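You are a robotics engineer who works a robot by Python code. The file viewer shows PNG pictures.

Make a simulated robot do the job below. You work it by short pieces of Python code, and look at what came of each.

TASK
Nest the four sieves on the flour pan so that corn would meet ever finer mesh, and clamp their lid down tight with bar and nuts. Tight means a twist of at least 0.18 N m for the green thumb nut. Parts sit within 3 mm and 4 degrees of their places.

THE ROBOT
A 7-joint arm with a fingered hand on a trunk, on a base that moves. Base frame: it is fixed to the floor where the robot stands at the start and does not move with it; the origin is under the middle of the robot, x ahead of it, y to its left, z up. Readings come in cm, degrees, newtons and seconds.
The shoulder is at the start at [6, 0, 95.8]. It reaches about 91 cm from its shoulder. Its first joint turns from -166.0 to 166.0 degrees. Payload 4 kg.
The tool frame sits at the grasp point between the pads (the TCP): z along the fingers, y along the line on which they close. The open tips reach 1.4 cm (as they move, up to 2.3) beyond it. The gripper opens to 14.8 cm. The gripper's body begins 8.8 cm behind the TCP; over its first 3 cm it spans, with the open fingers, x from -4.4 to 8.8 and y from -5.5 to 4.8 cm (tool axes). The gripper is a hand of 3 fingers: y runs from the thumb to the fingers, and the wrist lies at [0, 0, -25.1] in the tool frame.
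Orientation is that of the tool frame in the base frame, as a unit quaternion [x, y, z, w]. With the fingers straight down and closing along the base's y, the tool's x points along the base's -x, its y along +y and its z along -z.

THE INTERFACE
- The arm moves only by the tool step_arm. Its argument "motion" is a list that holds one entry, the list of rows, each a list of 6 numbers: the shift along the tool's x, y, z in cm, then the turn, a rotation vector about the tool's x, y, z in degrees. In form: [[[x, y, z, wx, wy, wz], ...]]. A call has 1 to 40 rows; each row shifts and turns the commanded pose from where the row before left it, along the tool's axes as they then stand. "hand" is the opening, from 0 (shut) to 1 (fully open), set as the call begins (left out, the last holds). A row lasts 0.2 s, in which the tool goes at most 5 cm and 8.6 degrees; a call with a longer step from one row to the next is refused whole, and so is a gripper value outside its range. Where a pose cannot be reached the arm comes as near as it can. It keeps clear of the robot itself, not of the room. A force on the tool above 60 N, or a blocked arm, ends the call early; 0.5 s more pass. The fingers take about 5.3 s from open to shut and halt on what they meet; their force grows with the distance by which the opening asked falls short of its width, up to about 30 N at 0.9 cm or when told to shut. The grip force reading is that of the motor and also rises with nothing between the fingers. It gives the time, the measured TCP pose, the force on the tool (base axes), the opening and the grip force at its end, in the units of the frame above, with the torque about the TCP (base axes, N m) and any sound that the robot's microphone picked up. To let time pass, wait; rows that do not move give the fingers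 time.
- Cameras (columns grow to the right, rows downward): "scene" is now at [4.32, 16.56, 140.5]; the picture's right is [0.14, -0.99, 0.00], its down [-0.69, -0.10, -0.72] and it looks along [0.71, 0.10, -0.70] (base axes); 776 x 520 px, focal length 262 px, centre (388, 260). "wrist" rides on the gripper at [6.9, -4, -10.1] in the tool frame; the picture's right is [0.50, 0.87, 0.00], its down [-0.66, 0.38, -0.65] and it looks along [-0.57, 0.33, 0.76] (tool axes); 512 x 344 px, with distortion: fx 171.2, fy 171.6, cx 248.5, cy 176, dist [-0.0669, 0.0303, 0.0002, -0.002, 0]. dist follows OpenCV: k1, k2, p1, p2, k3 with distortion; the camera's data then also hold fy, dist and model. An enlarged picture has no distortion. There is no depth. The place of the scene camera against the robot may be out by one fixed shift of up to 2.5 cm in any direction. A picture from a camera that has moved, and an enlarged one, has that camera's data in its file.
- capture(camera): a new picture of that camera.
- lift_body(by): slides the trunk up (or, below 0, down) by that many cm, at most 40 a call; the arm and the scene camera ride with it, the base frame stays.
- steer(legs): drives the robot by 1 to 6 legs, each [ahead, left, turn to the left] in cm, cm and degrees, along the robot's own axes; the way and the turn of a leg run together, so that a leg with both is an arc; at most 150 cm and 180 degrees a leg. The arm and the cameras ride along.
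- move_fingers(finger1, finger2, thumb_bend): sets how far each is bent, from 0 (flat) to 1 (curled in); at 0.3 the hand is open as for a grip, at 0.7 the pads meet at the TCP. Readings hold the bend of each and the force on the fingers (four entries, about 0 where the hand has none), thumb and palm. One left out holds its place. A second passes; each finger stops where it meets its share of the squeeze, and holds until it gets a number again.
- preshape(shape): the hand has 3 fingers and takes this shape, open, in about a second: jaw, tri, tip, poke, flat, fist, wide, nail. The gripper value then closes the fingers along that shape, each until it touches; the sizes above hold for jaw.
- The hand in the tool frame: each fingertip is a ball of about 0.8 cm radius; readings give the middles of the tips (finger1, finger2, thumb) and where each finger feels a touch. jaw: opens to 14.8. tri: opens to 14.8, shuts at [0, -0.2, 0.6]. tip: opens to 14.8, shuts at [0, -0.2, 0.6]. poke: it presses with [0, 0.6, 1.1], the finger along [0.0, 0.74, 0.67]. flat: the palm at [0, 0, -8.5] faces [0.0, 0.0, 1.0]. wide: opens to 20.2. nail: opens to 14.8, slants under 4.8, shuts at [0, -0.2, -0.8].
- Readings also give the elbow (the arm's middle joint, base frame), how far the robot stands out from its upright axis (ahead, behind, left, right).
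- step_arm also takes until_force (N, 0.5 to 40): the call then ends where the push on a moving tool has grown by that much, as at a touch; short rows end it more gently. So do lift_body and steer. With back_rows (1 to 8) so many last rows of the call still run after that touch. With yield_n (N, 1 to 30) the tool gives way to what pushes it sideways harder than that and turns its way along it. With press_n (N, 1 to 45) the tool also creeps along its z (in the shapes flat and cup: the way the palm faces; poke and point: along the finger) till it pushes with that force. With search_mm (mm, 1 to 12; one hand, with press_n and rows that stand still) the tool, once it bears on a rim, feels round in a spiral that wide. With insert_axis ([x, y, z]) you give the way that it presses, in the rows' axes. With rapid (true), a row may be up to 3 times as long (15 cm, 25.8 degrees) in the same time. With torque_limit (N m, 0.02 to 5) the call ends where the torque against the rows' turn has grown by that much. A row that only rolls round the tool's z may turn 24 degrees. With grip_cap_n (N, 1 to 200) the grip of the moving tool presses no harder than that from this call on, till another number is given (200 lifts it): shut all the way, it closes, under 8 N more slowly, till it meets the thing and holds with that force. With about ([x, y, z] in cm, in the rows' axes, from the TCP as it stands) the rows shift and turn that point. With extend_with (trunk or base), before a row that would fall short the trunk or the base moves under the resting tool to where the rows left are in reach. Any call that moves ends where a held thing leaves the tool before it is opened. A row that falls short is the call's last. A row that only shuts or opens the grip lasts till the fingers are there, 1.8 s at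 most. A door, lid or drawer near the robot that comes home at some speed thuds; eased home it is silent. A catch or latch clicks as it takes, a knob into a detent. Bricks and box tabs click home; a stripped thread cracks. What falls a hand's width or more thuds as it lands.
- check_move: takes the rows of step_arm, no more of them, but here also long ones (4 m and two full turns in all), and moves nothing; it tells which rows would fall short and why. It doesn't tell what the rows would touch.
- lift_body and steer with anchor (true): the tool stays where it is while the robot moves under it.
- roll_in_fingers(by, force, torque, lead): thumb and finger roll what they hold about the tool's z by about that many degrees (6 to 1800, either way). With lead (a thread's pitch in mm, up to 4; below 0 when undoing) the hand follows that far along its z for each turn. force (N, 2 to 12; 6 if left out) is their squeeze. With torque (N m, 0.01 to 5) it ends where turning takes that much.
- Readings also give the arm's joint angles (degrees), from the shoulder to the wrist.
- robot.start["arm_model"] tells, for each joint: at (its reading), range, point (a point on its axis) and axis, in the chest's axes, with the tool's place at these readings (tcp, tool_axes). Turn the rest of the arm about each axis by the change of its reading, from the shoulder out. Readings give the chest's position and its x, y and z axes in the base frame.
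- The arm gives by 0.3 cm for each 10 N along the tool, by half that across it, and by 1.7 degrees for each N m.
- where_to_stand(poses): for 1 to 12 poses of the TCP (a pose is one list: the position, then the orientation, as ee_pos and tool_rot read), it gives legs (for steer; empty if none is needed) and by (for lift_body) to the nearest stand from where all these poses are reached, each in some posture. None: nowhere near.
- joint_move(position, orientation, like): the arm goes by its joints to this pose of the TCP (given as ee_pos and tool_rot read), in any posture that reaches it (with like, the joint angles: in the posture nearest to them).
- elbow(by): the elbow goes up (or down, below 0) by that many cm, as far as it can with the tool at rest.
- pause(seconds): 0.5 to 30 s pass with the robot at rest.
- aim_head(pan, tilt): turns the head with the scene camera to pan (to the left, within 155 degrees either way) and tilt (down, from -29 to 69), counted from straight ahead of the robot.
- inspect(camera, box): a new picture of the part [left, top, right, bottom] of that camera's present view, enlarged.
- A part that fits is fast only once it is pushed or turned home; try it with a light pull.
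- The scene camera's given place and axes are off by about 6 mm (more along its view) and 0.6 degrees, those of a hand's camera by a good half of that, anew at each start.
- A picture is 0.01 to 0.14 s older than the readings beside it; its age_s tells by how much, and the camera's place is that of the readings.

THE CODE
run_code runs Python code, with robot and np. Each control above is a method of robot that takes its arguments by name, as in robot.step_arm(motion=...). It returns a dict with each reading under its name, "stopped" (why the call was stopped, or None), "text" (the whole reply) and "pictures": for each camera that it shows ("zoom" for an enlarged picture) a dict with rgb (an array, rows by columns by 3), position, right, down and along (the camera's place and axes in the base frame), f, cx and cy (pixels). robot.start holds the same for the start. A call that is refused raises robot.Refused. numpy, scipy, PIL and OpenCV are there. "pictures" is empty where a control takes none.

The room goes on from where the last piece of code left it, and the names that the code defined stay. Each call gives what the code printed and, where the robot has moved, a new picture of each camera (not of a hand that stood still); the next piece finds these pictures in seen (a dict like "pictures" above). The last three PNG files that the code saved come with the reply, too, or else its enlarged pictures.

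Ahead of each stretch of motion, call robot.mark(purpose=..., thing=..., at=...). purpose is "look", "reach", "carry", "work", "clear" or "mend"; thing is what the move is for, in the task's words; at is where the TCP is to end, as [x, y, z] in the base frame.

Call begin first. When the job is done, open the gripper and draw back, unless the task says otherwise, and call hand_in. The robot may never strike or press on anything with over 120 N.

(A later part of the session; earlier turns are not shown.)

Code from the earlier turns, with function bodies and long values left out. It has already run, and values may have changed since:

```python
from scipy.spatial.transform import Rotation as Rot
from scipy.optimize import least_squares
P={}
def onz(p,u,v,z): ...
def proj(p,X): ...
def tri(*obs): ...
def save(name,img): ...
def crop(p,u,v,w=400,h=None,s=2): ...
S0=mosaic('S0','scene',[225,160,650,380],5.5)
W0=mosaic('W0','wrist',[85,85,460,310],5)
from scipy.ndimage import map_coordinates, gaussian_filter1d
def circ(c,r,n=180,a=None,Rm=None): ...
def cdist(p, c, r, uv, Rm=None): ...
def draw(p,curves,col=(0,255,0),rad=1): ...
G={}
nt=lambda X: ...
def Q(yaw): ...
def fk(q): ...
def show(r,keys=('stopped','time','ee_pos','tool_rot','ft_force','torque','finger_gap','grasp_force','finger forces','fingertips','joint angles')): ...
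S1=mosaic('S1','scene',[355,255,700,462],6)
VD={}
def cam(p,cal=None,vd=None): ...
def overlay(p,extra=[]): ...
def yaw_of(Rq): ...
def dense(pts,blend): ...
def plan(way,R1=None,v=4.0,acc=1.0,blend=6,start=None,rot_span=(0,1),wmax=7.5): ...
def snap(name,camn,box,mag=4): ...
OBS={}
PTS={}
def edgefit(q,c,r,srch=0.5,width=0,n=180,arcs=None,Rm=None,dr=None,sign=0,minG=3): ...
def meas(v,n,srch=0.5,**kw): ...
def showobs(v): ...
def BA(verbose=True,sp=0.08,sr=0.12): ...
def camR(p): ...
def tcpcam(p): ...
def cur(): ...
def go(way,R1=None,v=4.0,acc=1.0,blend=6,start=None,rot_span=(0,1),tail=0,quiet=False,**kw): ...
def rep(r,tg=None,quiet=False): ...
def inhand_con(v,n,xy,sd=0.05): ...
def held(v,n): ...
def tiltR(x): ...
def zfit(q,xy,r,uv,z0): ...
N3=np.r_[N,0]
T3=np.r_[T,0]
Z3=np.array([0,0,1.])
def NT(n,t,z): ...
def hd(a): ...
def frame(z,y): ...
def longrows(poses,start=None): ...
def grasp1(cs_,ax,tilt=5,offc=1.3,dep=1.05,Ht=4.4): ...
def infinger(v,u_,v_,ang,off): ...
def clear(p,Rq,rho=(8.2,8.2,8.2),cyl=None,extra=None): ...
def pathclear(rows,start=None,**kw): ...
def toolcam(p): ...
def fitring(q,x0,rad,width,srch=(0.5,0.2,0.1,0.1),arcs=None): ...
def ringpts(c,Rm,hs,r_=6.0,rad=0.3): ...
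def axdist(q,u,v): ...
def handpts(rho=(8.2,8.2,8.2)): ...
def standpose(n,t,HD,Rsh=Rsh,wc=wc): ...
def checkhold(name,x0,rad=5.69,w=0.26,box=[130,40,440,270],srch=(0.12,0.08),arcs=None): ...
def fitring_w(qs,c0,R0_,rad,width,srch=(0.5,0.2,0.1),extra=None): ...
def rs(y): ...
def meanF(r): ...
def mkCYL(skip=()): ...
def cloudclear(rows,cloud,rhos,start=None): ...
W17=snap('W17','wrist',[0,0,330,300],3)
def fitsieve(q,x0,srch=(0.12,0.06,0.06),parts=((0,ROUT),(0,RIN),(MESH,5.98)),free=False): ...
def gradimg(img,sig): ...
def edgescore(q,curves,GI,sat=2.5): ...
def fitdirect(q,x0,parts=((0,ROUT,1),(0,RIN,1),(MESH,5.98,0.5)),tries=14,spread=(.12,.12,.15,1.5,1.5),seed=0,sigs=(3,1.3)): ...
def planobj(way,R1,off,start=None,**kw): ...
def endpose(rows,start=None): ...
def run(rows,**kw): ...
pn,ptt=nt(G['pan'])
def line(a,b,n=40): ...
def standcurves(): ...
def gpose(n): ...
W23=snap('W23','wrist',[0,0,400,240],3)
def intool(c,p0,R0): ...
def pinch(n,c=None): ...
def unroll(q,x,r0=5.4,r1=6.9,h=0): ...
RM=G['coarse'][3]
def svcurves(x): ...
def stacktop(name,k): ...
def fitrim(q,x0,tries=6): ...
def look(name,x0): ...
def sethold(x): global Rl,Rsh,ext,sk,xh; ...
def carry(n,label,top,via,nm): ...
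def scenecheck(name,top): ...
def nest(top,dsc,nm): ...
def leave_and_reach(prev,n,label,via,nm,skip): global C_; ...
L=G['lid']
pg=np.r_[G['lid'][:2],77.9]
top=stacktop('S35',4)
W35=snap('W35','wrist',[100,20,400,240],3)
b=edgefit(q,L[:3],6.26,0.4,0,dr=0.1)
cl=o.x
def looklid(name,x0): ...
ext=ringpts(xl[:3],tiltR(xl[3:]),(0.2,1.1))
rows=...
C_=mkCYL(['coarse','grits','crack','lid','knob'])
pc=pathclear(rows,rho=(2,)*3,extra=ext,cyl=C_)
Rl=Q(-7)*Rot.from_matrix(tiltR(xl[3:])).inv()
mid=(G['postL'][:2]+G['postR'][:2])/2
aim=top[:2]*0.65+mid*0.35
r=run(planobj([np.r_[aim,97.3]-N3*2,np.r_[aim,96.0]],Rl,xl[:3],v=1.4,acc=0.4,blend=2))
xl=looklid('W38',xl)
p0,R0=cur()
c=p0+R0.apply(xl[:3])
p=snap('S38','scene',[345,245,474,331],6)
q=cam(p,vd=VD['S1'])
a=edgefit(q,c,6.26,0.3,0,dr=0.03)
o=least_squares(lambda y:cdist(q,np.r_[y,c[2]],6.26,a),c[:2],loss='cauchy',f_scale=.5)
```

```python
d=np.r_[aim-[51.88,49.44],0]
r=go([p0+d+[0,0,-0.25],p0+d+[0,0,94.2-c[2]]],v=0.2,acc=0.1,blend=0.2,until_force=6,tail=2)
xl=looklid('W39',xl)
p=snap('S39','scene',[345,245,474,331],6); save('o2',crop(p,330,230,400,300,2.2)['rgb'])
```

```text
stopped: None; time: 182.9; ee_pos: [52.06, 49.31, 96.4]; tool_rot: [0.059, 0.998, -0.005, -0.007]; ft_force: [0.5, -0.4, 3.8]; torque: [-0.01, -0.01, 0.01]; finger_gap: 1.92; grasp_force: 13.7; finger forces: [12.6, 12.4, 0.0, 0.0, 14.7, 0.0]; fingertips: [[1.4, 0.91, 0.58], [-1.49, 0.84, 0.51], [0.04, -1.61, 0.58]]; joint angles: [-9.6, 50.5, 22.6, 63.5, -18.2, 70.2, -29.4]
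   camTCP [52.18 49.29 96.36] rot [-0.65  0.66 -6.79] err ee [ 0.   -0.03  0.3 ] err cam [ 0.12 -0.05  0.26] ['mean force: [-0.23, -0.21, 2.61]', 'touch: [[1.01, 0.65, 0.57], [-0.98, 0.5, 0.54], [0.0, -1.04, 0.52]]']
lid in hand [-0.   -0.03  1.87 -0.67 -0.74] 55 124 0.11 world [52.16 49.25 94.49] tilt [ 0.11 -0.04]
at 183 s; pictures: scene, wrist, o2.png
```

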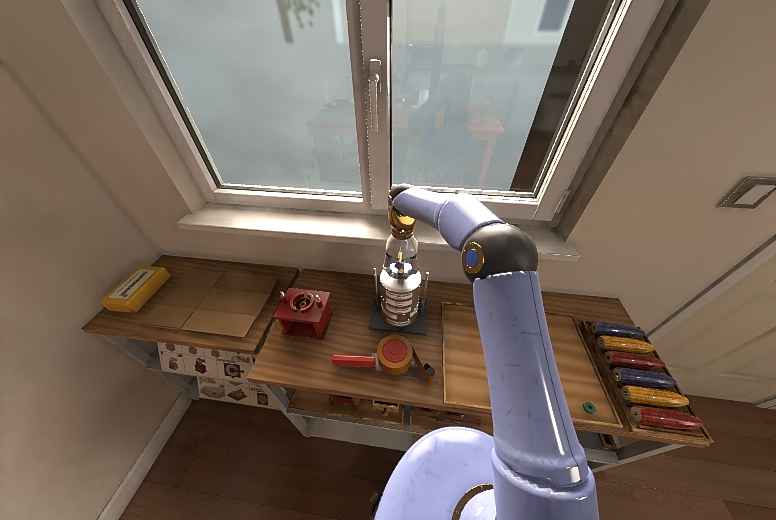

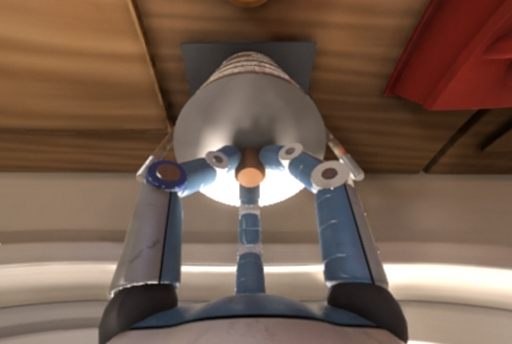

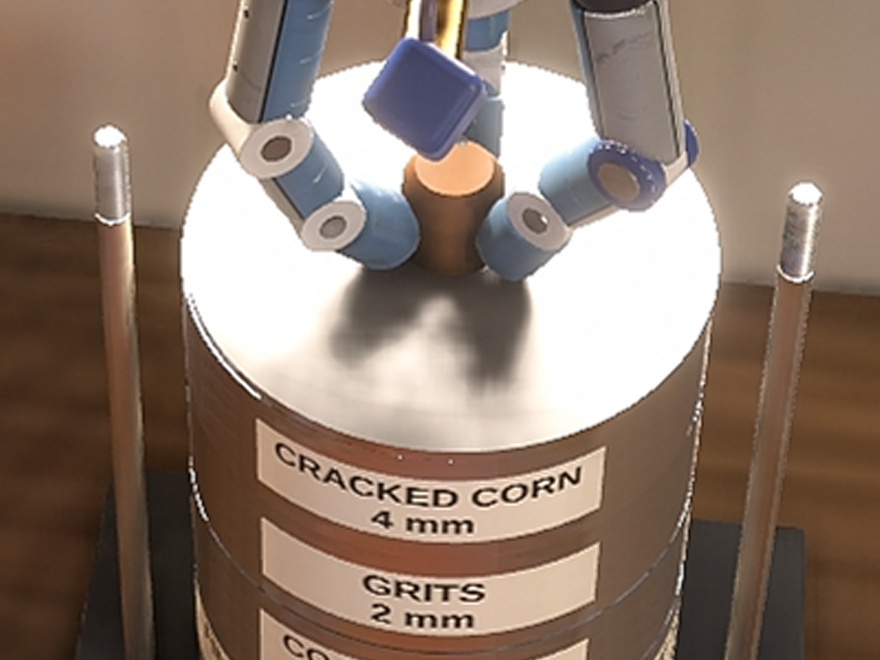

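```python
s0=cam(S0); s1=cam(S1); w0=cam(W0); w17=cam(W17); w13=cam(P['W13']); w23=cam(W23)
def below(q,X,uv):
    zz=np.linspace(-3,0,300); e=np.linalg.norm(proj(q,X+np.outer(zz,Z3))-uv,axis=1); return zz[e.argmin()],e.min()
zb_=G['barC'][2]
print(below(s0,onz(s0,1118,1046,zb_),(1121,1060)),below(w17,onz(w17,207,92,zb_),(125,48)),onz(w17,207,92,zb_),below(s0,onz(s0,1491,948,zb_),(1487,961)))
for uv in[(1087,973),(1452,880),(1118,1046),(1491,948)]: print(nt(onz(s0,*uv,zb_)))
print('hole',nt(G['barL']),nt(G['barC']),nt(G['barR']))
X=tri((s0,1733,916),(w0,548,169),(w23,1165,42)); print('tray corner',X,nt(X[0]),nt(onz(w23,1137,42,X[0][2])),nt(onz(w23,1000,490,X[0][2])),nt(onz(w23,982,470,X[0][2])))
u,v=proj(s0,G['barC'][:3])[0]; save('o1',crop(s0,u,v+10,450,240,3)['rgb'])
```

```text
(np.float64(-1.2441471571906355), np.float64(5.756141914326363)) (np.float64(-1.1337792642140467), np.float64(7.97546374755285)) [49.72 -3.93 76.76] (np.float64(-1.0936454849498327), np.float64(2.5030805725394787))
[44.1  -3.53]
[ 44.1  -23.12]
[40.22 -3.59]
[ 40.16 -22.91]
hole [42.13 -5.3 ] [ 42.16 -13.3 ] [ 42.2 -21.3]
tray corner (array([ 50.11, -18.17,  75.46]), [0.1, 0.13, 0.04]) [ 39.02 -36.32] [ 39.63 -36.32] [ 38.55 -24.77] [ 39.43 -25.47]
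at 183 s; pictures: o1.png
```

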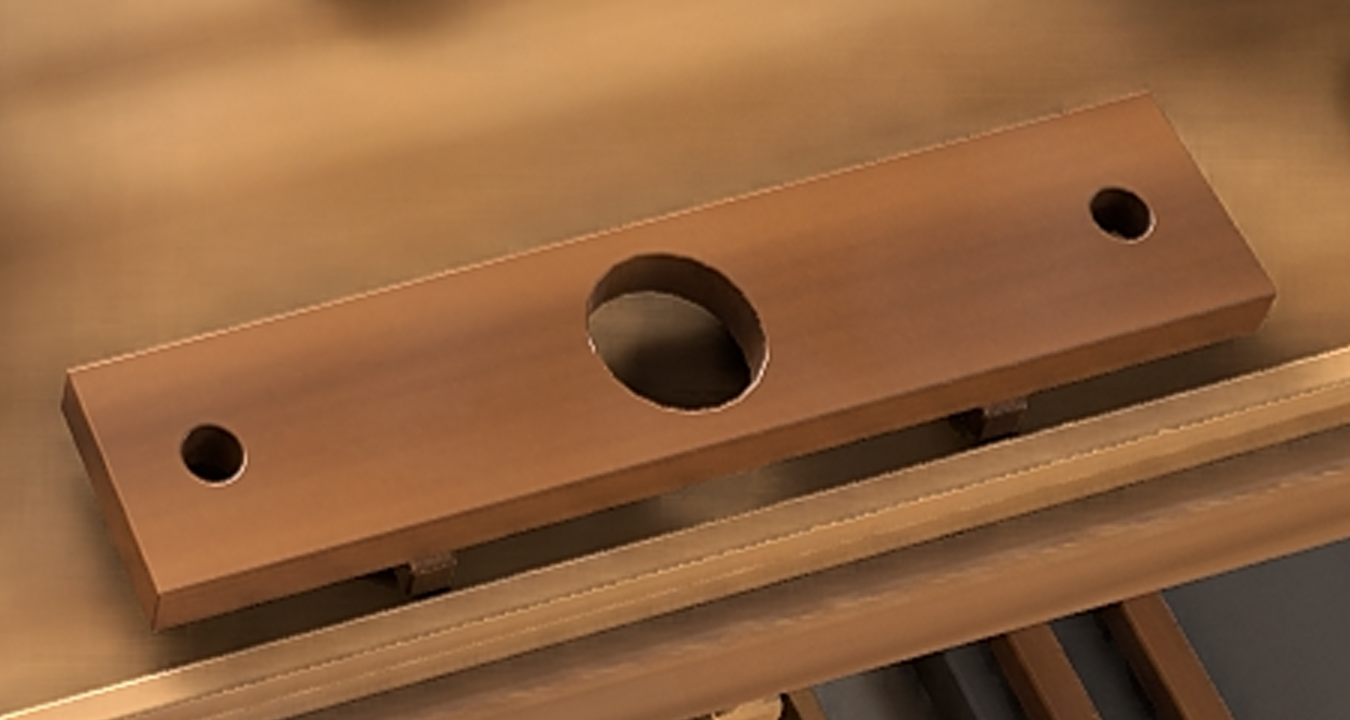

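```python
p0,R0=cur()
robot.mark(purpose='clear',thing='lid',at=[float(x) for x in p0+[0,0,4]])
r=robot.step_arm(motion=[[[0]*6]],hand=0.3); rep(r)
bd=G['barL'][:2]-G['barR'][:2]; yb=np.degrees(np.arctan2(bd[1],bd[0]))-180; Rb=Q(yb)
pg=np.r_[G['barC'][:2],76.98]+Rb.apply([0,0.8,0])
rows=plan([p0+[0,0,5],NT(55,20,100),pg+[-0.5,1.5,10],pg+[0,0,3.2]],Rb,v=3.0,acc=0.5,blend=4,rot_span=(0.12,0.9)); print(len(rows),{k:v for k,v in pathclear(rows,rho=(5,)*3,cyl=C_).items() if v<4 and 'bar' not in k})
robot.mark(purpose='reach',thing='clamp bar',at=[float(x) for x in pg])
r=run(rows,hand=0.55)
def barpts(x):
    Rm=Rot.from_rotvec(x[3:6],degrees=True).as_matrix(); return Rm,[x[:3]+Rm[:,0]*k for k in(8,0,-8)]
def lookbar(name,x0,srch=(0.3,0.12,0.08),box=[60,0,440,260]):
    p=snap(name,'wrist',box,4); q=toolcam(p); x=np.array(x0,float); rad=(0.48,1.39,0.48)
    for s_ in srch:
        Rm,cs=barpts(x); ob=[edgefit(q,c,r_,s_,0,dr=0.03,n=60,Rm=Rm) for c,r_ in zip(cs,rad)]
        def f(y):
            R_,cs=barpts(y); return np.concatenate([cdist(q,c,r_,a,R_) for c,r_,a in zip(cs,rad,ob) if len(a)]+[(y-x0)/[1,1,1,2,2,2]])
        o=least_squares(f,x,loss='cauchy',f_scale=.7); x=o.x
    p0,R0=cur(); Rm,cs=barpts(x); W_=[p0+R0.apply(c) for c in cs]
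    print('bar in hand',x,[len(a) for a in ob],round(np.median(np.abs(o.fun)),2),'\n holes',W_,'tilt',np.degrees(R0.apply(Rm[:,2])[:2]))
    save('o1',draw(q,[circ(c,r_,24,Rm=Rm) for c,r_ in zip(cs,rad)]+[line(x[:3]+Rm@[9.75,s*1.95,0],x[:3]+Rm@[-9.75,s*1.95,0]) for s in(1,-1)]))
    return x,W_
p0,R0=cur(); xb_,Wb=lookbar('W40',np.r_[R0.inv().apply(G['barC'][:3]-p0),0,0,0]); print(G['barL'],G['barR'])
p=snap('S40','scene',[345,245,474,331],6); q=cam(p,vd=VD['S1']); c=np.r_[aim,94.48]; a=edgefit(q,c,6.26,0.3,0,dr=0.03); o=least_squares(lambda y:cdist(q,np.r_[y,c[2]],6.26,a),c[:2],loss='cauchy',f_scale=.5); print('lid by scene',o.x,len(a)); lidc=np.r_[o.x,c[2]]
save('o2',draw(crop(q,330,230,400,300,2.2),[circ(lidc,6.26,60)]))
```

```text
stopped: None; time: 185.2; ee_pos: [52.07, 49.35, 96.4]; tool_rot: [0.058, 0.998, -0.005, -0.007]; ft_force: [0.2, 0.4, -0.1]; torque: [-0.03, -0.02, -0.03]; finger_gap: 4.46; grasp_force: 0.2; finger forces: [0.0, 0.0, 0.1, 0.0, 0.0, 0.0]; fingertips: [[2.59, 1.55, 0.58], [-2.61, 1.5, 0.53], [0.04, -3.0, 0.64]]; joint angles: [-9.6, 50.6, 22.6, 63.4, -18.2, 70.3, -29.4]
   camTCP [52.19 49.33 96.36] rot [-0.68  0.7  -6.79] ['mean force: [-0.14, 0.12, 0.11]']
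26 {'postR': 2.7, 'postL': 2.6, 'stack': 0.6}
stopped: None; time: 190.6; ee_pos: [44.59, 4.42, 79.99]; tool_rot: [0.552, 0.834, -0.004, -0.004]; ft_force: [0.5, -0.4, -0.4]; torque: [-0.03, 0.03, -0.01]; finger_gap: 8.08; grasp_force: 0.1; finger forces: [0.1, 0.1, 0.0, 0.0, 0.0, 0.0]; fingertips: [[4.2, 2.36, 0.62], [-4.17, 2.35, 0.64], [-0.08, -4.92, 0.6]]; joint angles: [31.1, 37.4, 1.9, 127.8, -5.0, 15.5, -25.2]
   camTCP [44.63  4.31 79.93] rot [ -0.51   0.49 -66.76] err ee [-0.15 -0.14 -0.19] err cam [-0.12 -0.24 -0.25] []
bar in hand [ 0.07 -0.64  3.3  -1.63 -0.04 -0.14] [58, 58, 60] 0.28 
 holes [array([40.8 , 11.47, 76.64]), array([43.97,  4.12, 76.63]), array([47.14, -3.22, 76.62])] tilt [0.86 0.46]
[40.85 11.59 76.76  0.48] [47.17 -3.12 76.76  0.48]
lid by scene [52.05 49.31] 175
at 191 s; pictures: scene, wrist, o1.png, o2.png
```

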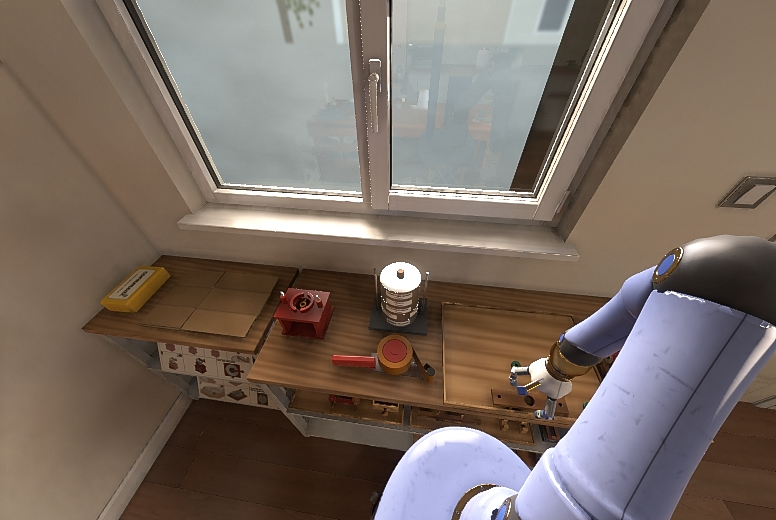

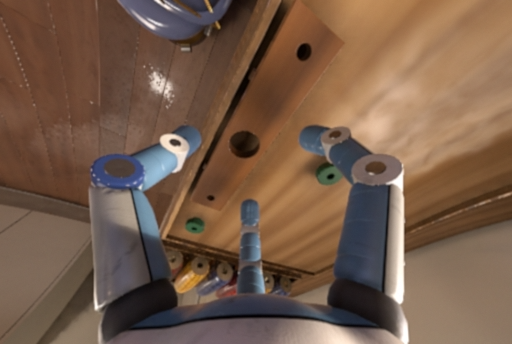

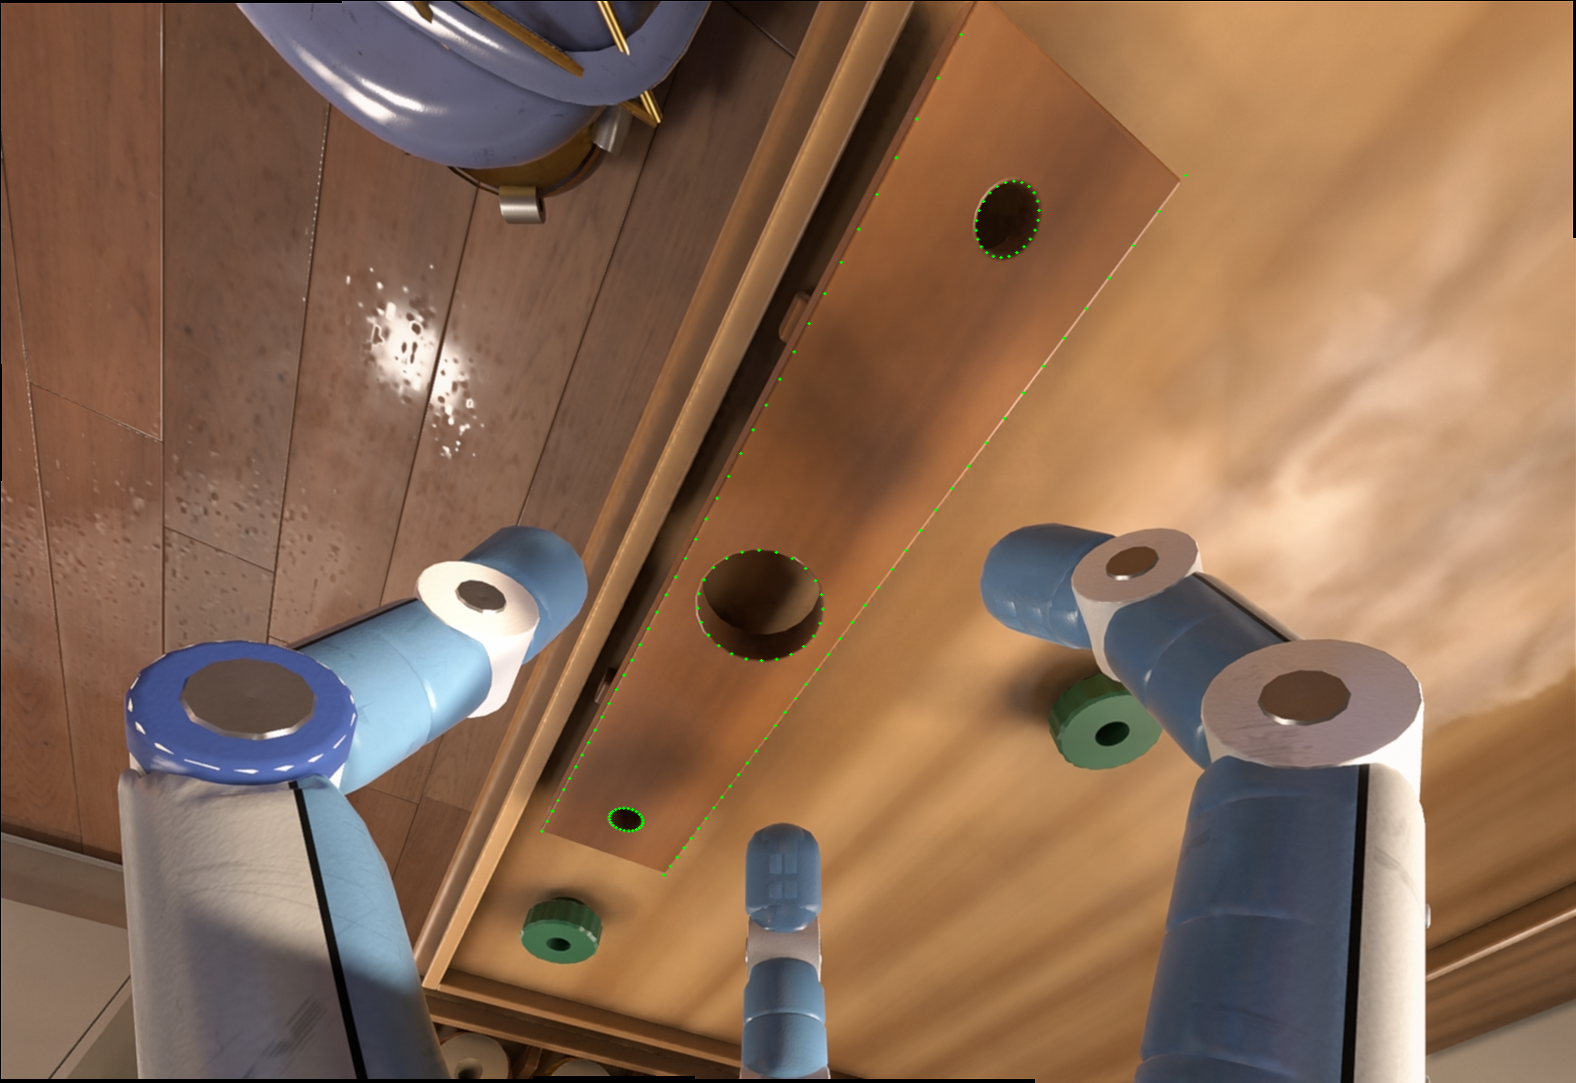

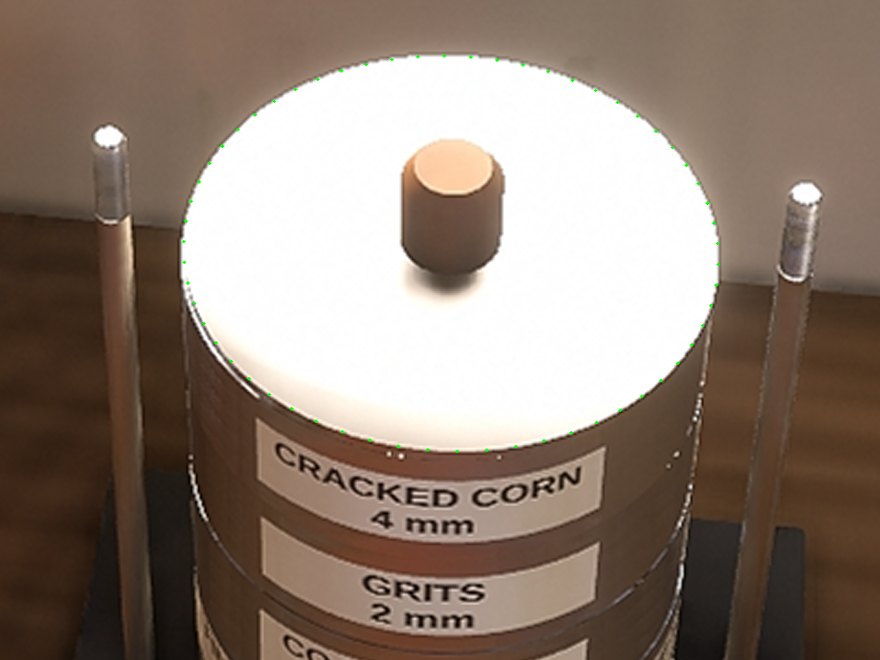

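```python
pg=Wb[1]+[0,0,0.23]+Rb.apply([0,0.83,0])
r=go([pg],Rb,v=0.9,acc=0.35,until_force=5); assert not r['stopped']
p0,R0=cur(); xb_,Wb=lookbar('W41',np.r_[R0.inv().apply(Wb[1]-p0),0,0,0])
if 0.08<xb_[2]<0.34:
    r=robot.step_arm(motion=[[[0]*6]*2],hand=0.0,grip_cap_n=14); rep(r)
    xb_,Wb=lookbar('W42',np.r_[xb_[:3],0,0,0])
```

```text
stopped: None; time: 192.4; ee_pos: [44.63, 4.51, 76.92]; tool_rot: [0.551, 0.834, 0.002, 0.003]; ft_force: [-0.8, 0.1, 0.1]; torque: [0.01, 0.0, 0.0]; finger_gap: 8.08; grasp_force: 0.1; finger forces: [0.1, 0.0, 0.0, 0.0, 0.1, 0.0]; fingertips: [[4.2, 2.36, 0.62], [-4.17, 2.35, 0.64], [-0.08, -4.92, 0.6]]; joint angles: [30.6, 42.5, 1.4, 127.4, -5.2, 9.7, -24.9]
   camTCP [44.79  4.45 77.01] rot [  0.39  -0.41 -66.84] err ee [-0.1   0.06  0.06] err cam [ 0.05 -0.    0.15] []
bar in hand [-0.   -0.76  0.18 -0.41  0.24 -0.16] [43, 60, 59] 0.31 
 holes [array([40.92, 11.5 , 76.84]), array([44.09,  4.15, 76.82]), array([47.26, -3.2 , 76.81])] tilt [0.81 0.48]
stopped: None; time: 195.3; ee_pos: [44.64, 4.51, 76.97]; tool_rot: [0.551, 0.834, 0.002, 0.003]; ft_force: [-0.2, 0.3, 1.1]; torque: [0.0, 0.02, 0.01]; finger_gap: 4.55; grasp_force: 13.3; finger forces: [7.2, 10.6, 0.0, 0.0, 18.4, 0.1]; fingertips: [[1.71, 1.35, 0.28], [-1.29, 1.4, 0.29], [0.05, -3.66, 0.59]]; joint angles: [30.6, 42.5, 1.3, 127.4, -5.1, 9.8, -24.9]
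   camTCP [44.8   4.45 77.06] rot [  0.35  -0.4  -66.85] ['mean force: [-0.25, -0.15, 0.58]', 'touch: [[1.72, 0.85, 0.28], [-1.31, 0.9, 0.38], [-0.02, -3.25, 0.53]]']
bar in hand [ 0.14 -1.2   0.09 -3.45  0.25 -1.17] [49, 55, 60] 0.32 
 holes [array([40.35, 11.4 , 76.97]), array([43.65,  4.11, 76.96]), array([46.94, -3.18, 76.95])] tilt [3.56 1.68]
at 195 s; pictures: scene, wrist, o1.png
```

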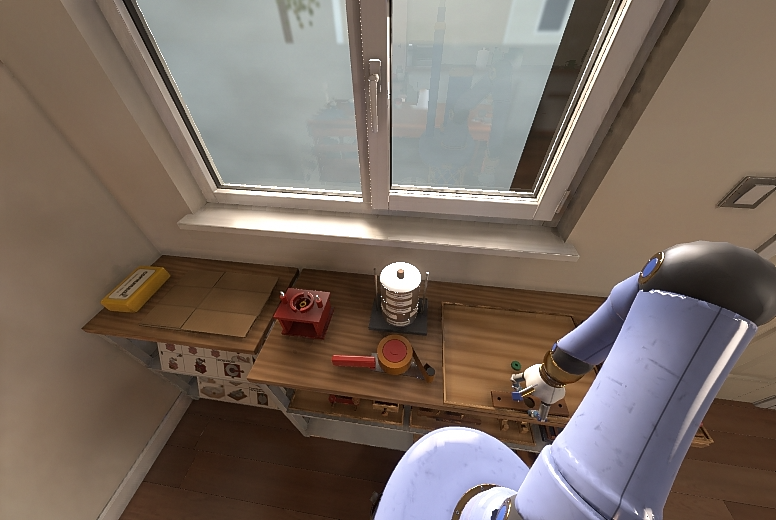

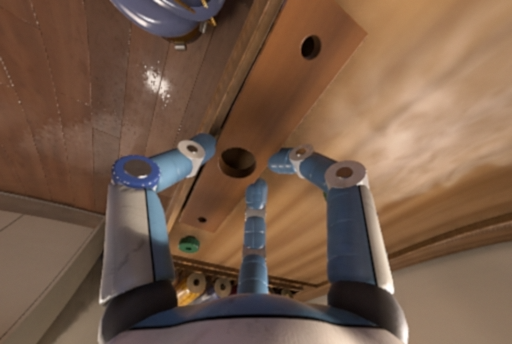

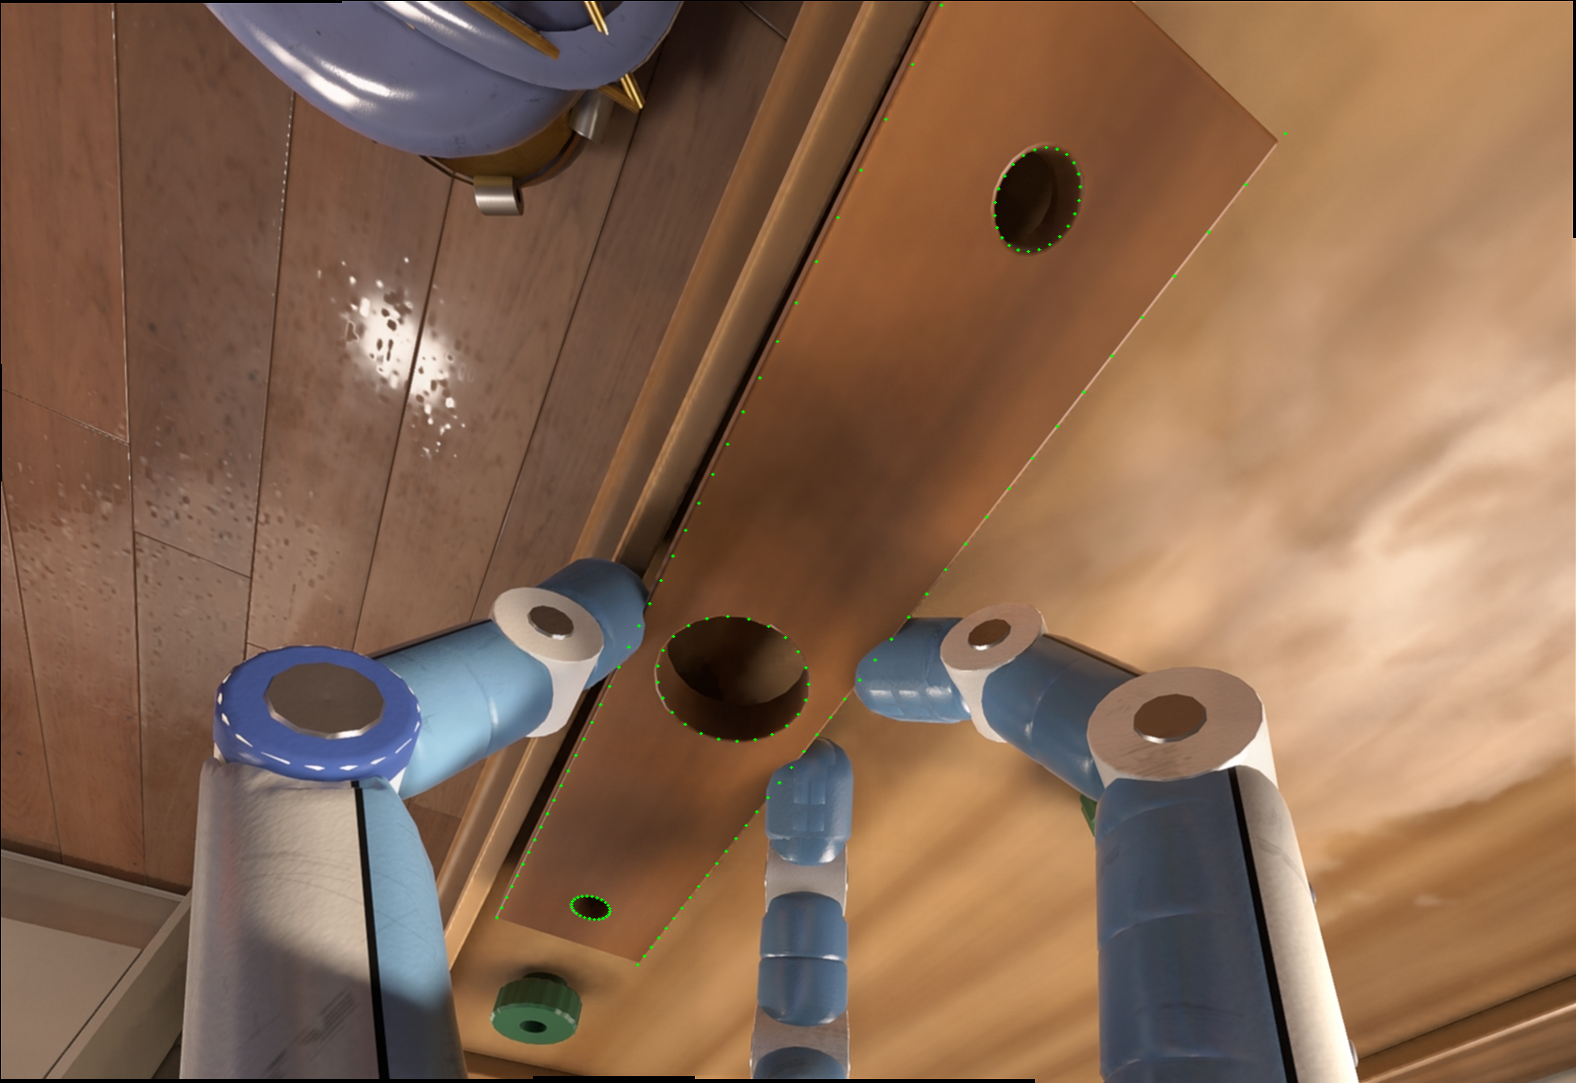

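```python
pd=G['postL'][:2]-G['postR'][:2]; yp=np.degrees(np.arctan2(pd[1],pd[0]))-180; print(yp)
p0,R0=cur(); Rl=Q(yp)*Rot.from_rotvec(xb_[3:],degrees=True).inv()
robot.mark(purpose='carry',thing='clamp bar',at=[float(x) for x in np.r_[mid,95.6]-Rl.apply(xb_[:3])])
c0=p0+R0.apply(xb_[:3])
r=run(planobj([c0+[0,0,2.5],c0+[0,0,4.5]+N3*4.5+T3*3],Rl,xb_[:3],v=1.3,acc=0.3,blend=2,rot_span=(0.2,1)))
xb2,Wb=lookbar('W43',xb_,srch=(0.2,0.1,0.08))
```

```text
-66.04083802963865
stopped: None; time: 197.7; ee_pos: [47.53, 9.12, 81.41]; tool_rot: [0.551, 0.834, -0.026, -0.015]; ft_force: [-0.3, 0.0, -0.3]; torque: [-0.03, -0.02, 0.01]; finger_gap: 4.51; grasp_force: 13.7; finger forces: [8.2, 11.2, 0.0, 0.0, 19.3, 0.0]; fingertips: [[1.75, 1.19, 0.3], [-1.45, 1.24, 0.24], [-0.02, -3.84, 0.67]]; joint angles: [21.0, 38.0, 0.1, 120.4, -3.6, 24.9, -17.9]
   camTCP [47.44  9.07 81.4 ] rot [ -3.26   1.84 -66.93] err ee [-0.25  0.15 -0.07] err cam [-0.33  0.11 -0.08] ['touch: [[1.87, 0.7, 0.36], [-1.39, 0.65, 0.46], [0.02, -3.29, 0.61]]']
bar in hand [ 0.15 -1.38  0.13 -4.16 -0.09 -1.43] [52, 56, 60] 0.42 
 holes [array([42.8 , 15.95, 81.32]), array([46.11,  8.67, 81.36]), array([49.43,  1.39, 81.4 ])] tilt [ 0.7  -0.01]
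at 198 s; pictures: scene, wrist, o1.png
```

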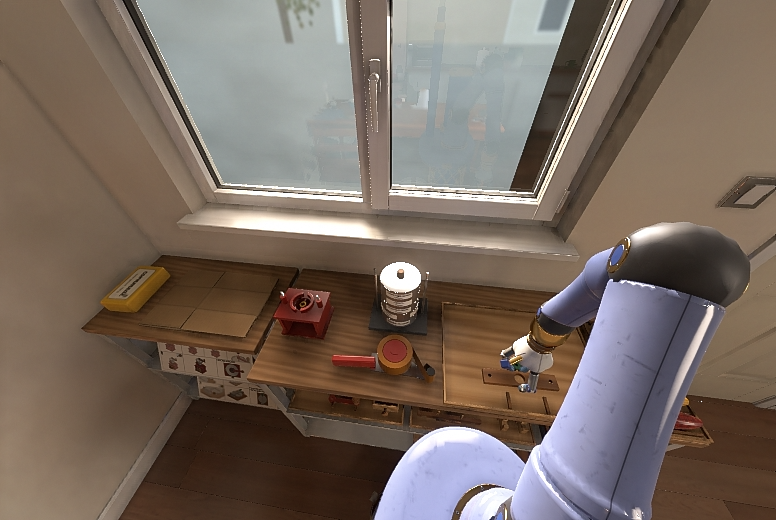

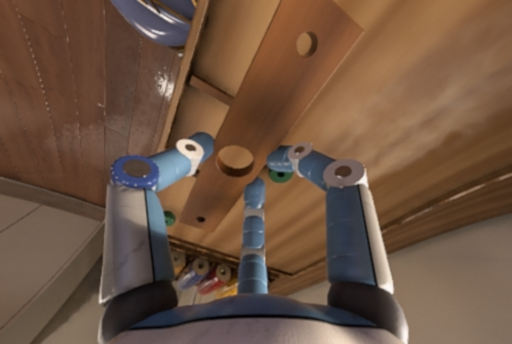

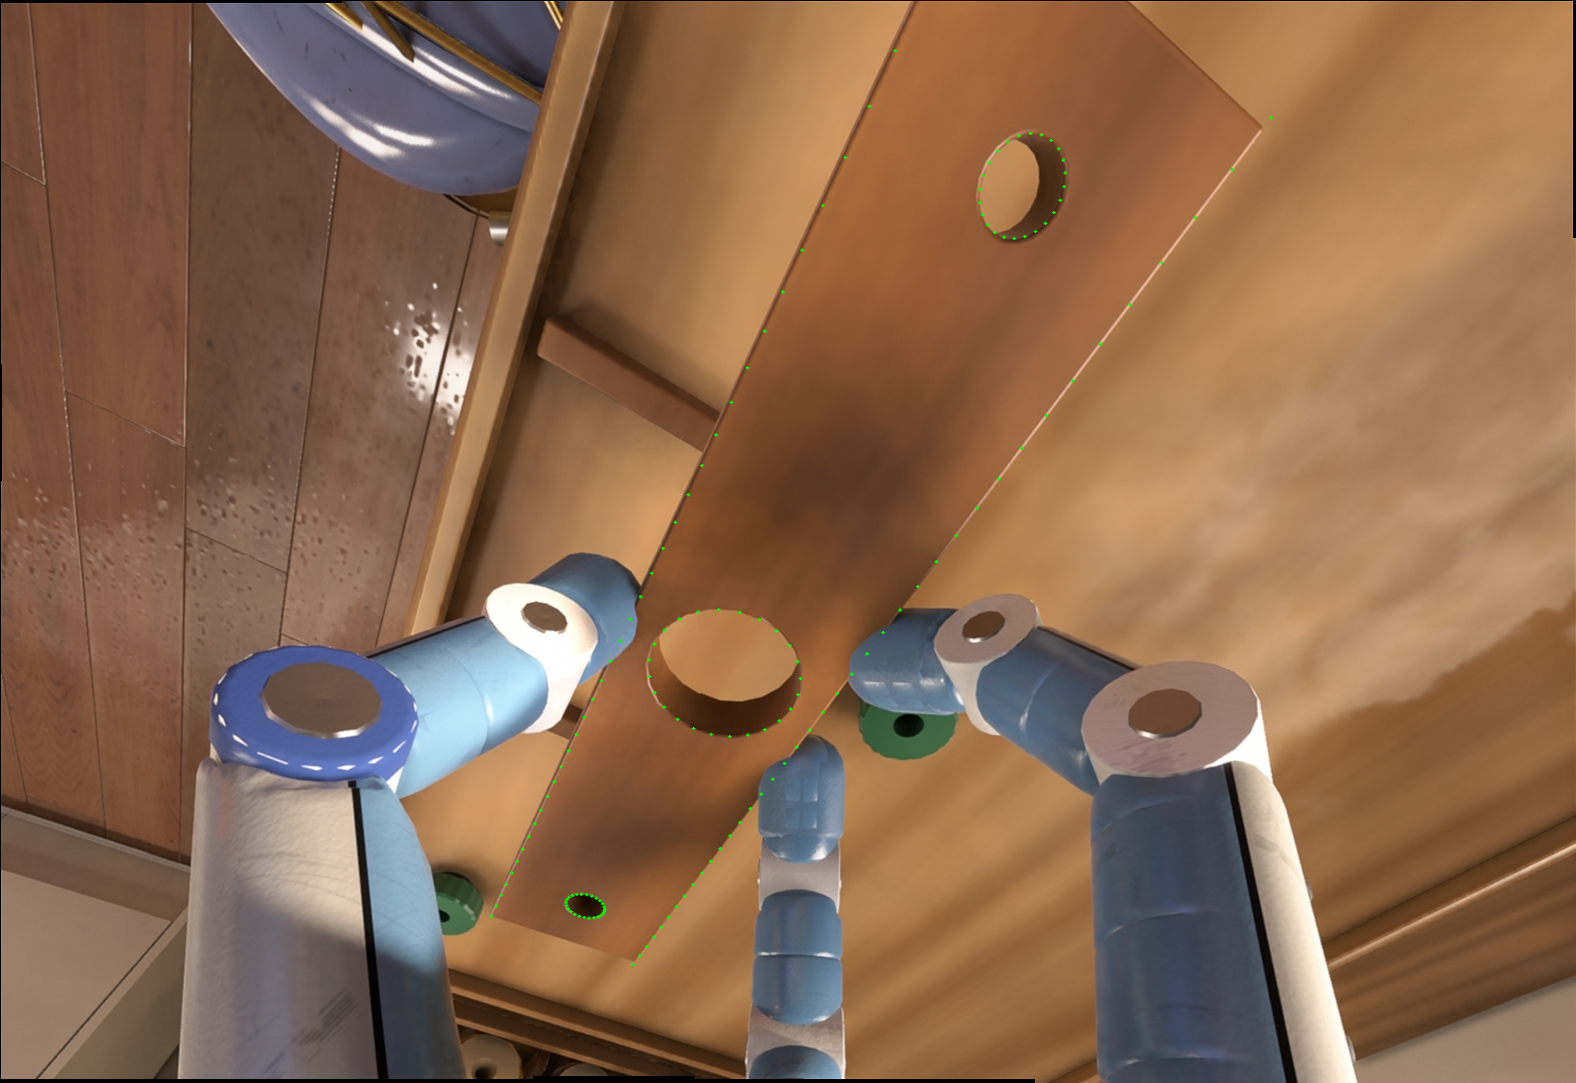

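```python
def lineedge(q,a,b,nrm,srch,n=80):
    X=line(a,b,n); rho=np.arange(-srch,srch,0.004); uv=proj(q,(X[:,None]+nrm[None,None]*rho[None,:,None]).reshape(-1,3))
    prof=np.stack([map_coordinates(q['rgb'][...,k],[uv[:,1],uv[:,0]],order=1,output=np.float32) for k in range(3)],-1).reshape(n,len(rho),3)
    g=np.linalg.norm(gaussian_filter1d(prof,3,axis=1,order=1),axis=2); j=g.argmax(1); ok=(g.max(1)>0.8)&(j>2)&(j<len(rho)-3)
    return proj(q,X[ok]+nrm*rho[j[ok]][:,None])
def ldist(q,a,b,uv):
    A,B=proj(q,np.array([a,b])); d=(B-A)/np.linalg.norm(B-A); return (uv-A)@np.array([-d[1],d[0]])
def lookbar(name,x0,srch=(0.25,0.1,0.07),box=[60,0,440,260]):
    p=snap(name,'wrist',box,4) if name not in P else P[name]; q=toolcam(p); x=np.r_[x0,0.5,1.4,1.93]
    for s_ in srch:
        Rm,cs=barpts(x); ob=[edgefit(q,c,r_,s_,0,dr=0.03,n=60,Rm=Rm) for c,r_ in zip(cs,x[[6,7,6]])]
        le=[lineedge(q,x[:3]+Rm@[8,s*x[8],0],x[:3]+Rm@[-9.3,s*x[8],0],Rm[:,1],s_+0.03) for s in(1,-1)]
        def f(y):
            R_,cs=barpts(y); return np.concatenate([cdist(q,c,r_,a,R_) for c,r_,a in zip(cs,y[[6,7,6]],ob) if len(a)]+[0.4*ldist(q,y[:3]+R_@[8,s*y[8],0],y[:3]+R_@[-9,s*y[8],0],a) for s,a in zip((1,-1),le)]+[(y-np.r_[x0,.5,1.4,1.93])/[1,1,1,3,3,3,.02,.02,.03]])
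        o=least_squares(f,x,loss='cauchy',f_scale=.7); x=o.x
    p0,R0=tcpcam(p); Rm,cs=barpts(x); W_=[p0+R0.apply(c) for c in cs]
    print('bar in hand',x,[len(a) for a in ob+le],round(np.median(np.abs(o.fun)),2),'\n holes',W_,'tilt',np.degrees(R0.apply(Rm[:,2])[:2]))
    save('o1',draw(q,[circ(c,r_,24,Rm=Rm) for c,r_ in zip(cs,x[[6,7,6]])]+[line(x[:3]+Rm@[9.7,s*x[8],0],x[:3]+Rm@[-9.7,s*x[8],0]) for s in(1,-1)]))
    return x[:6],W_
lookbar('W41',np.r_[0,-0.76,0.18,0,0.2,-0.16]); xb_,Wb=lookbar('W43',xb2)
Rl=Q(yp)*Rot.from_rotvec(xb_[3:],degrees=True).inv()
def barext(x):
    Rm=barpts(x)[0]; return np.array([np.r_[x[:3]+Rm@[a,b,0.5],0.6] for a in np.linspace(-9.3,9.3,25) for b in(-1.4,0,1.4)])
C_['stack']=(lidc[:2],6.3,94.5); C_['knob']=(lidc[:2],1.2,97.1); C_={k:v for k,v in C_.items() if 'bar' not in k}
rows=planobj([NT(56,2,100),NT(60,ptt-2,102),NT(62.2,ptt,101.5)],Rl,xb_[:3],v=2.2,acc=0.4,blend=5)
pc=pathclear(rows,rho=(3,)*3,extra=barext(xb_),cyl=C_); print(len(rows),pc); assert min(pc.values())>2.5
r=run(rows)
xb_,Wb=lookbar('W44',xb_,srch=(0.4,0.15,0.08))
```

```text
bar in hand [-0.   -0.76  0.18 -0.21  0.23 -0.15  0.48  1.39  1.96] [43, 60, 59, 80, 80] 0.3 
 holes [array([40.93, 11.5 , 76.84]), array([44.09,  4.15, 76.82]), array([47.26, -3.2 , 76.81])] tilt [0.63 0.39]
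bar in hand [ 0.13 -1.38  0.15 -2.2  -0.17 -1.42  0.5   1.41  2.  ] [52, 55, 60, 72, 76] 0.48 
 holes [array([42.8 , 15.93, 81.29]), array([46.12,  8.65, 81.34]), array([49.43,  1.37, 81.39])] tilt [-1.06 -0.89]
27 {'nutA': 4.0, 'nutB': 9.4, 'postR': 4.4, 'postL': 4.4, 'tape': 16.9, 'nose': 10.7, 'cob0': 20.3, 'cob1': 20.2, 'cob2': 20.6, 'cob3': 21.8, 'cob4': 23.9, 'cob5': 26.5, 'stack': 5.4, 'knob': 3.3}
stopped: None; time: 203.4; ee_pos: [49.08, 47.8, 101.48]; tool_rot: [0.555, 0.832, -0.016, -0.015]; ft_force: [-0.6, 0.4, -1.3]; torque: [-0.02, 0.0, -0.03]; finger_gap: 4.51; grasp_force: 14.0; finger forces: [8.2, 11.0, 0.1, 0.1, 19.5, 0.0]; fingertips: [[1.75, 1.19, 0.3], [-1.45, 1.24, 0.24], [-0.02, -3.84, 0.67]]; joint angles: [-17.8, 40.7, 6.8, 69.1, -3.2, 72.4, 24.2]
   camTCP [ 49.12  47.84 101.52] rot [ -1.88   1.86 -67.39] err ee [ 0.26  0.09 -0.12] err cam [ 0.3   0.13 -0.07] ['touch: [[1.81, 0.68, 0.37], [-1.35, 0.64, 0.51], [-0.03, -3.28, 0.62]]']
bar in hand [ 0.15 -1.37  0.11 -2.42  0.01 -1.38  0.49  1.42  1.97] [57, 52, 60, 72, 78] 0.37 
 holes [array([ 44.54,  54.76, 101.54]), array([ 47.79,  47.45, 101.47]), array([ 51.04,  40.14, 101.4 ])] tilt [-0.22  0.47]
at 203 s; pictures: scene, wrist, o1.png
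```

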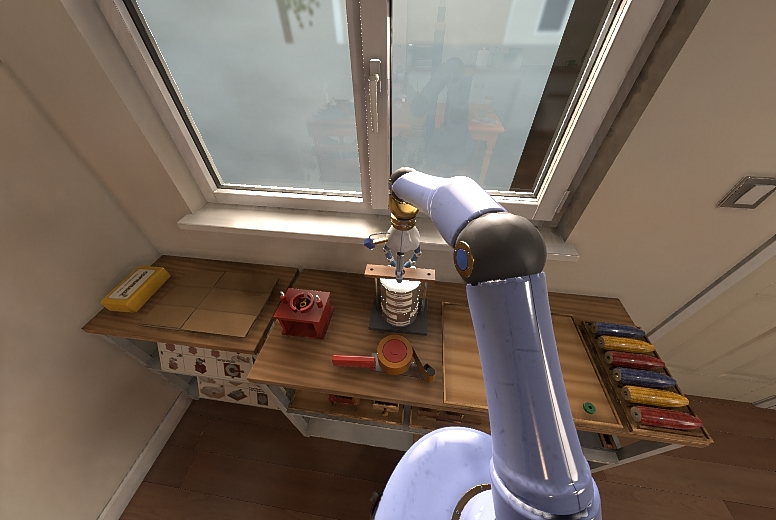

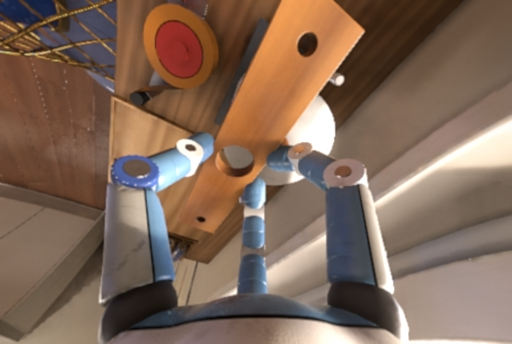

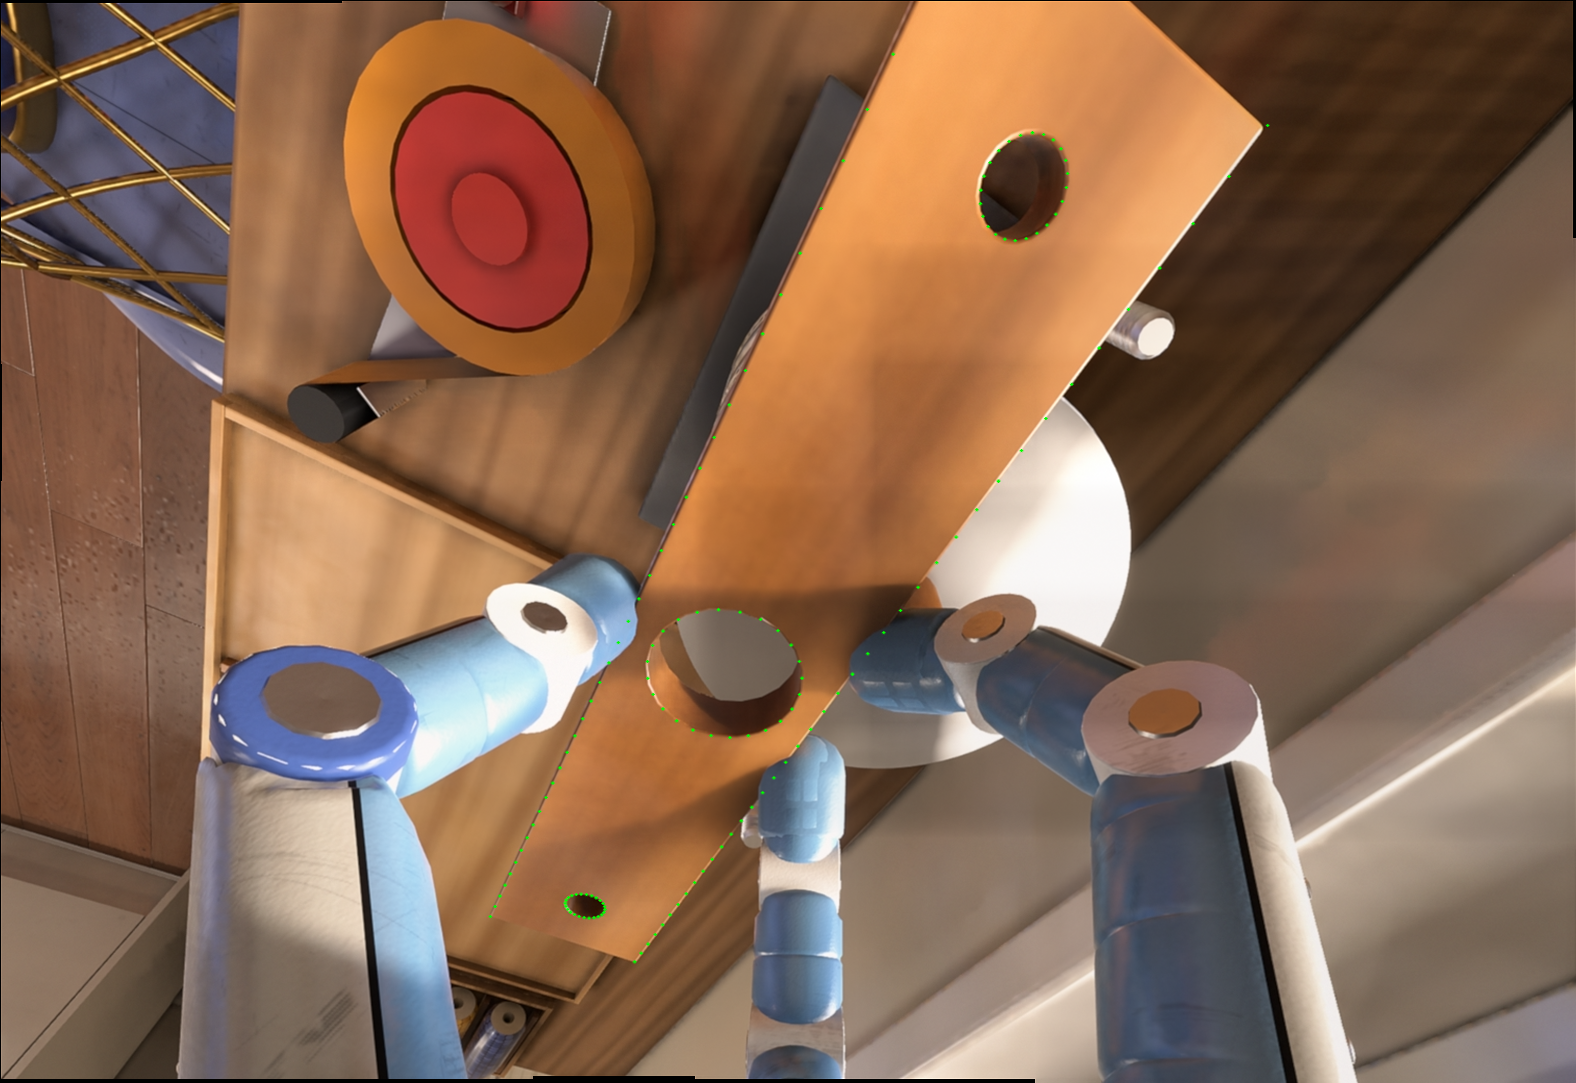

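```python
G['lidtop']=np.r_[lidc,6.26]
OBS[('S1','lidtop')]=(lambda p,a:np.c_[(a[:,0]-p['cx'])+S1['cx'],(a[:,1]-p['cy'])+S1['cy']])(P['S40'],edgefit(cam(P['S40'],vd=VD['S1']),lidc,6.26,0.1,0,dr=0.03))
print('scene cam same?',P['S40']['position']-S1['position'],P['S40']['along']-S1['along'])
print(meas('W44','lidtop',0.3,dr=0.02))
PTS[('W44','postL')]=(1155,334); PTS[('W44','stFL')]=(831.5,76); PTS[('W44','stFR')]=(644,514)
BA(False); print(VD['W44'],G['postL'],G['postR'],G['lidtop'])
def holes_scene(name,Wb):
    p=snap(name,'scene',[340,225,469,311],6); p.update({k:S1[k] for k in('position','right','down','along')}); q=cam(p,vd=VD['S1']); out=[]
    for c in(Wb[0],Wb[2]):
        a=edgefit(q,c,0.49,0.28,0,dr=0.03,n=40); o=least_squares(lambda y:cdist(q,np.r_[y,c[2]],0.49,a),c[:2],loss='cauchy',f_scale=.5); out.append(np.r_[o.x,c[2]]); print(' scene hole',out[-1],'diff',o.x-c[:2],len(a))
    save('o2',draw(crop(q,360,300,520,260,2.5),[circ(c,0.49,16) for c in out]+[line(G[n][:3],G[n][:3]-[0,0,8],17) for n in('postL','postR')]))
    return out
print('wrist corrected',[w_+VD['W44'][:3] for w_ in Wb])
hs=holes_scene('S44',[w_+VD['W44'][:3] for w_ in Wb])
```

```text
scene cam same? [ 0.03 -0.01  0.25] [-0.  0. -0.]
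66
cost 95.3 odo [-0.19  0.14 -0.11]
scene [-0.75 -0.15  1.6   0.2  -0.24  0.33  0.03] +- [0.12 0.11 0.16 0.09 0.11 0.1  0.14]
wrist [-0.17 -0.25 -0.11  0.14  0.07  0.13  0.12] +- [0.03 0.05 0.07 0.06 0.06 0.07 0.13]
bad {('S0', 'postL'): np.float64(1.1), ('S1', 'postL'): np.float64(1.8), ('W1', 'postL'): np.float64(1.3), ('W5', 'stFL'): np.float64(1.5), ('W5', 'stFR'): np.float64(1.4), ('S1', 'stFL'): np.float64(1.2), ('S0', 'stFL'): np.float64(1.3), ('S0', 'stFR'): np.float64(2.2), ('W44', 'postL'): np.float64(1.2), ('W44', 'stFL'): np.float64(1.2), ('W44', 'stFR'): np.float64(3.7)}
[ 0.05  0.   -0.08 -0.2   0.09 -0.12] [48.72 56.58 97.13  0.4 ] [55.26 41.94 97.13  0.4 ] [52.01 49.29 94.34  6.28]
wrist corrected [array([ 44.59,  54.76, 101.46]), array([ 47.84,  47.45, 101.39]), array([ 51.09,  40.14, 101.32])]
 scene hole [ 44.41  54.64 101.46] diff [-0.18 -0.12] 40
 scene hole [ 50.97  40.08 101.32] diff [-0.12 -0.06] 40
at 203 s; pictures: o2.png
```

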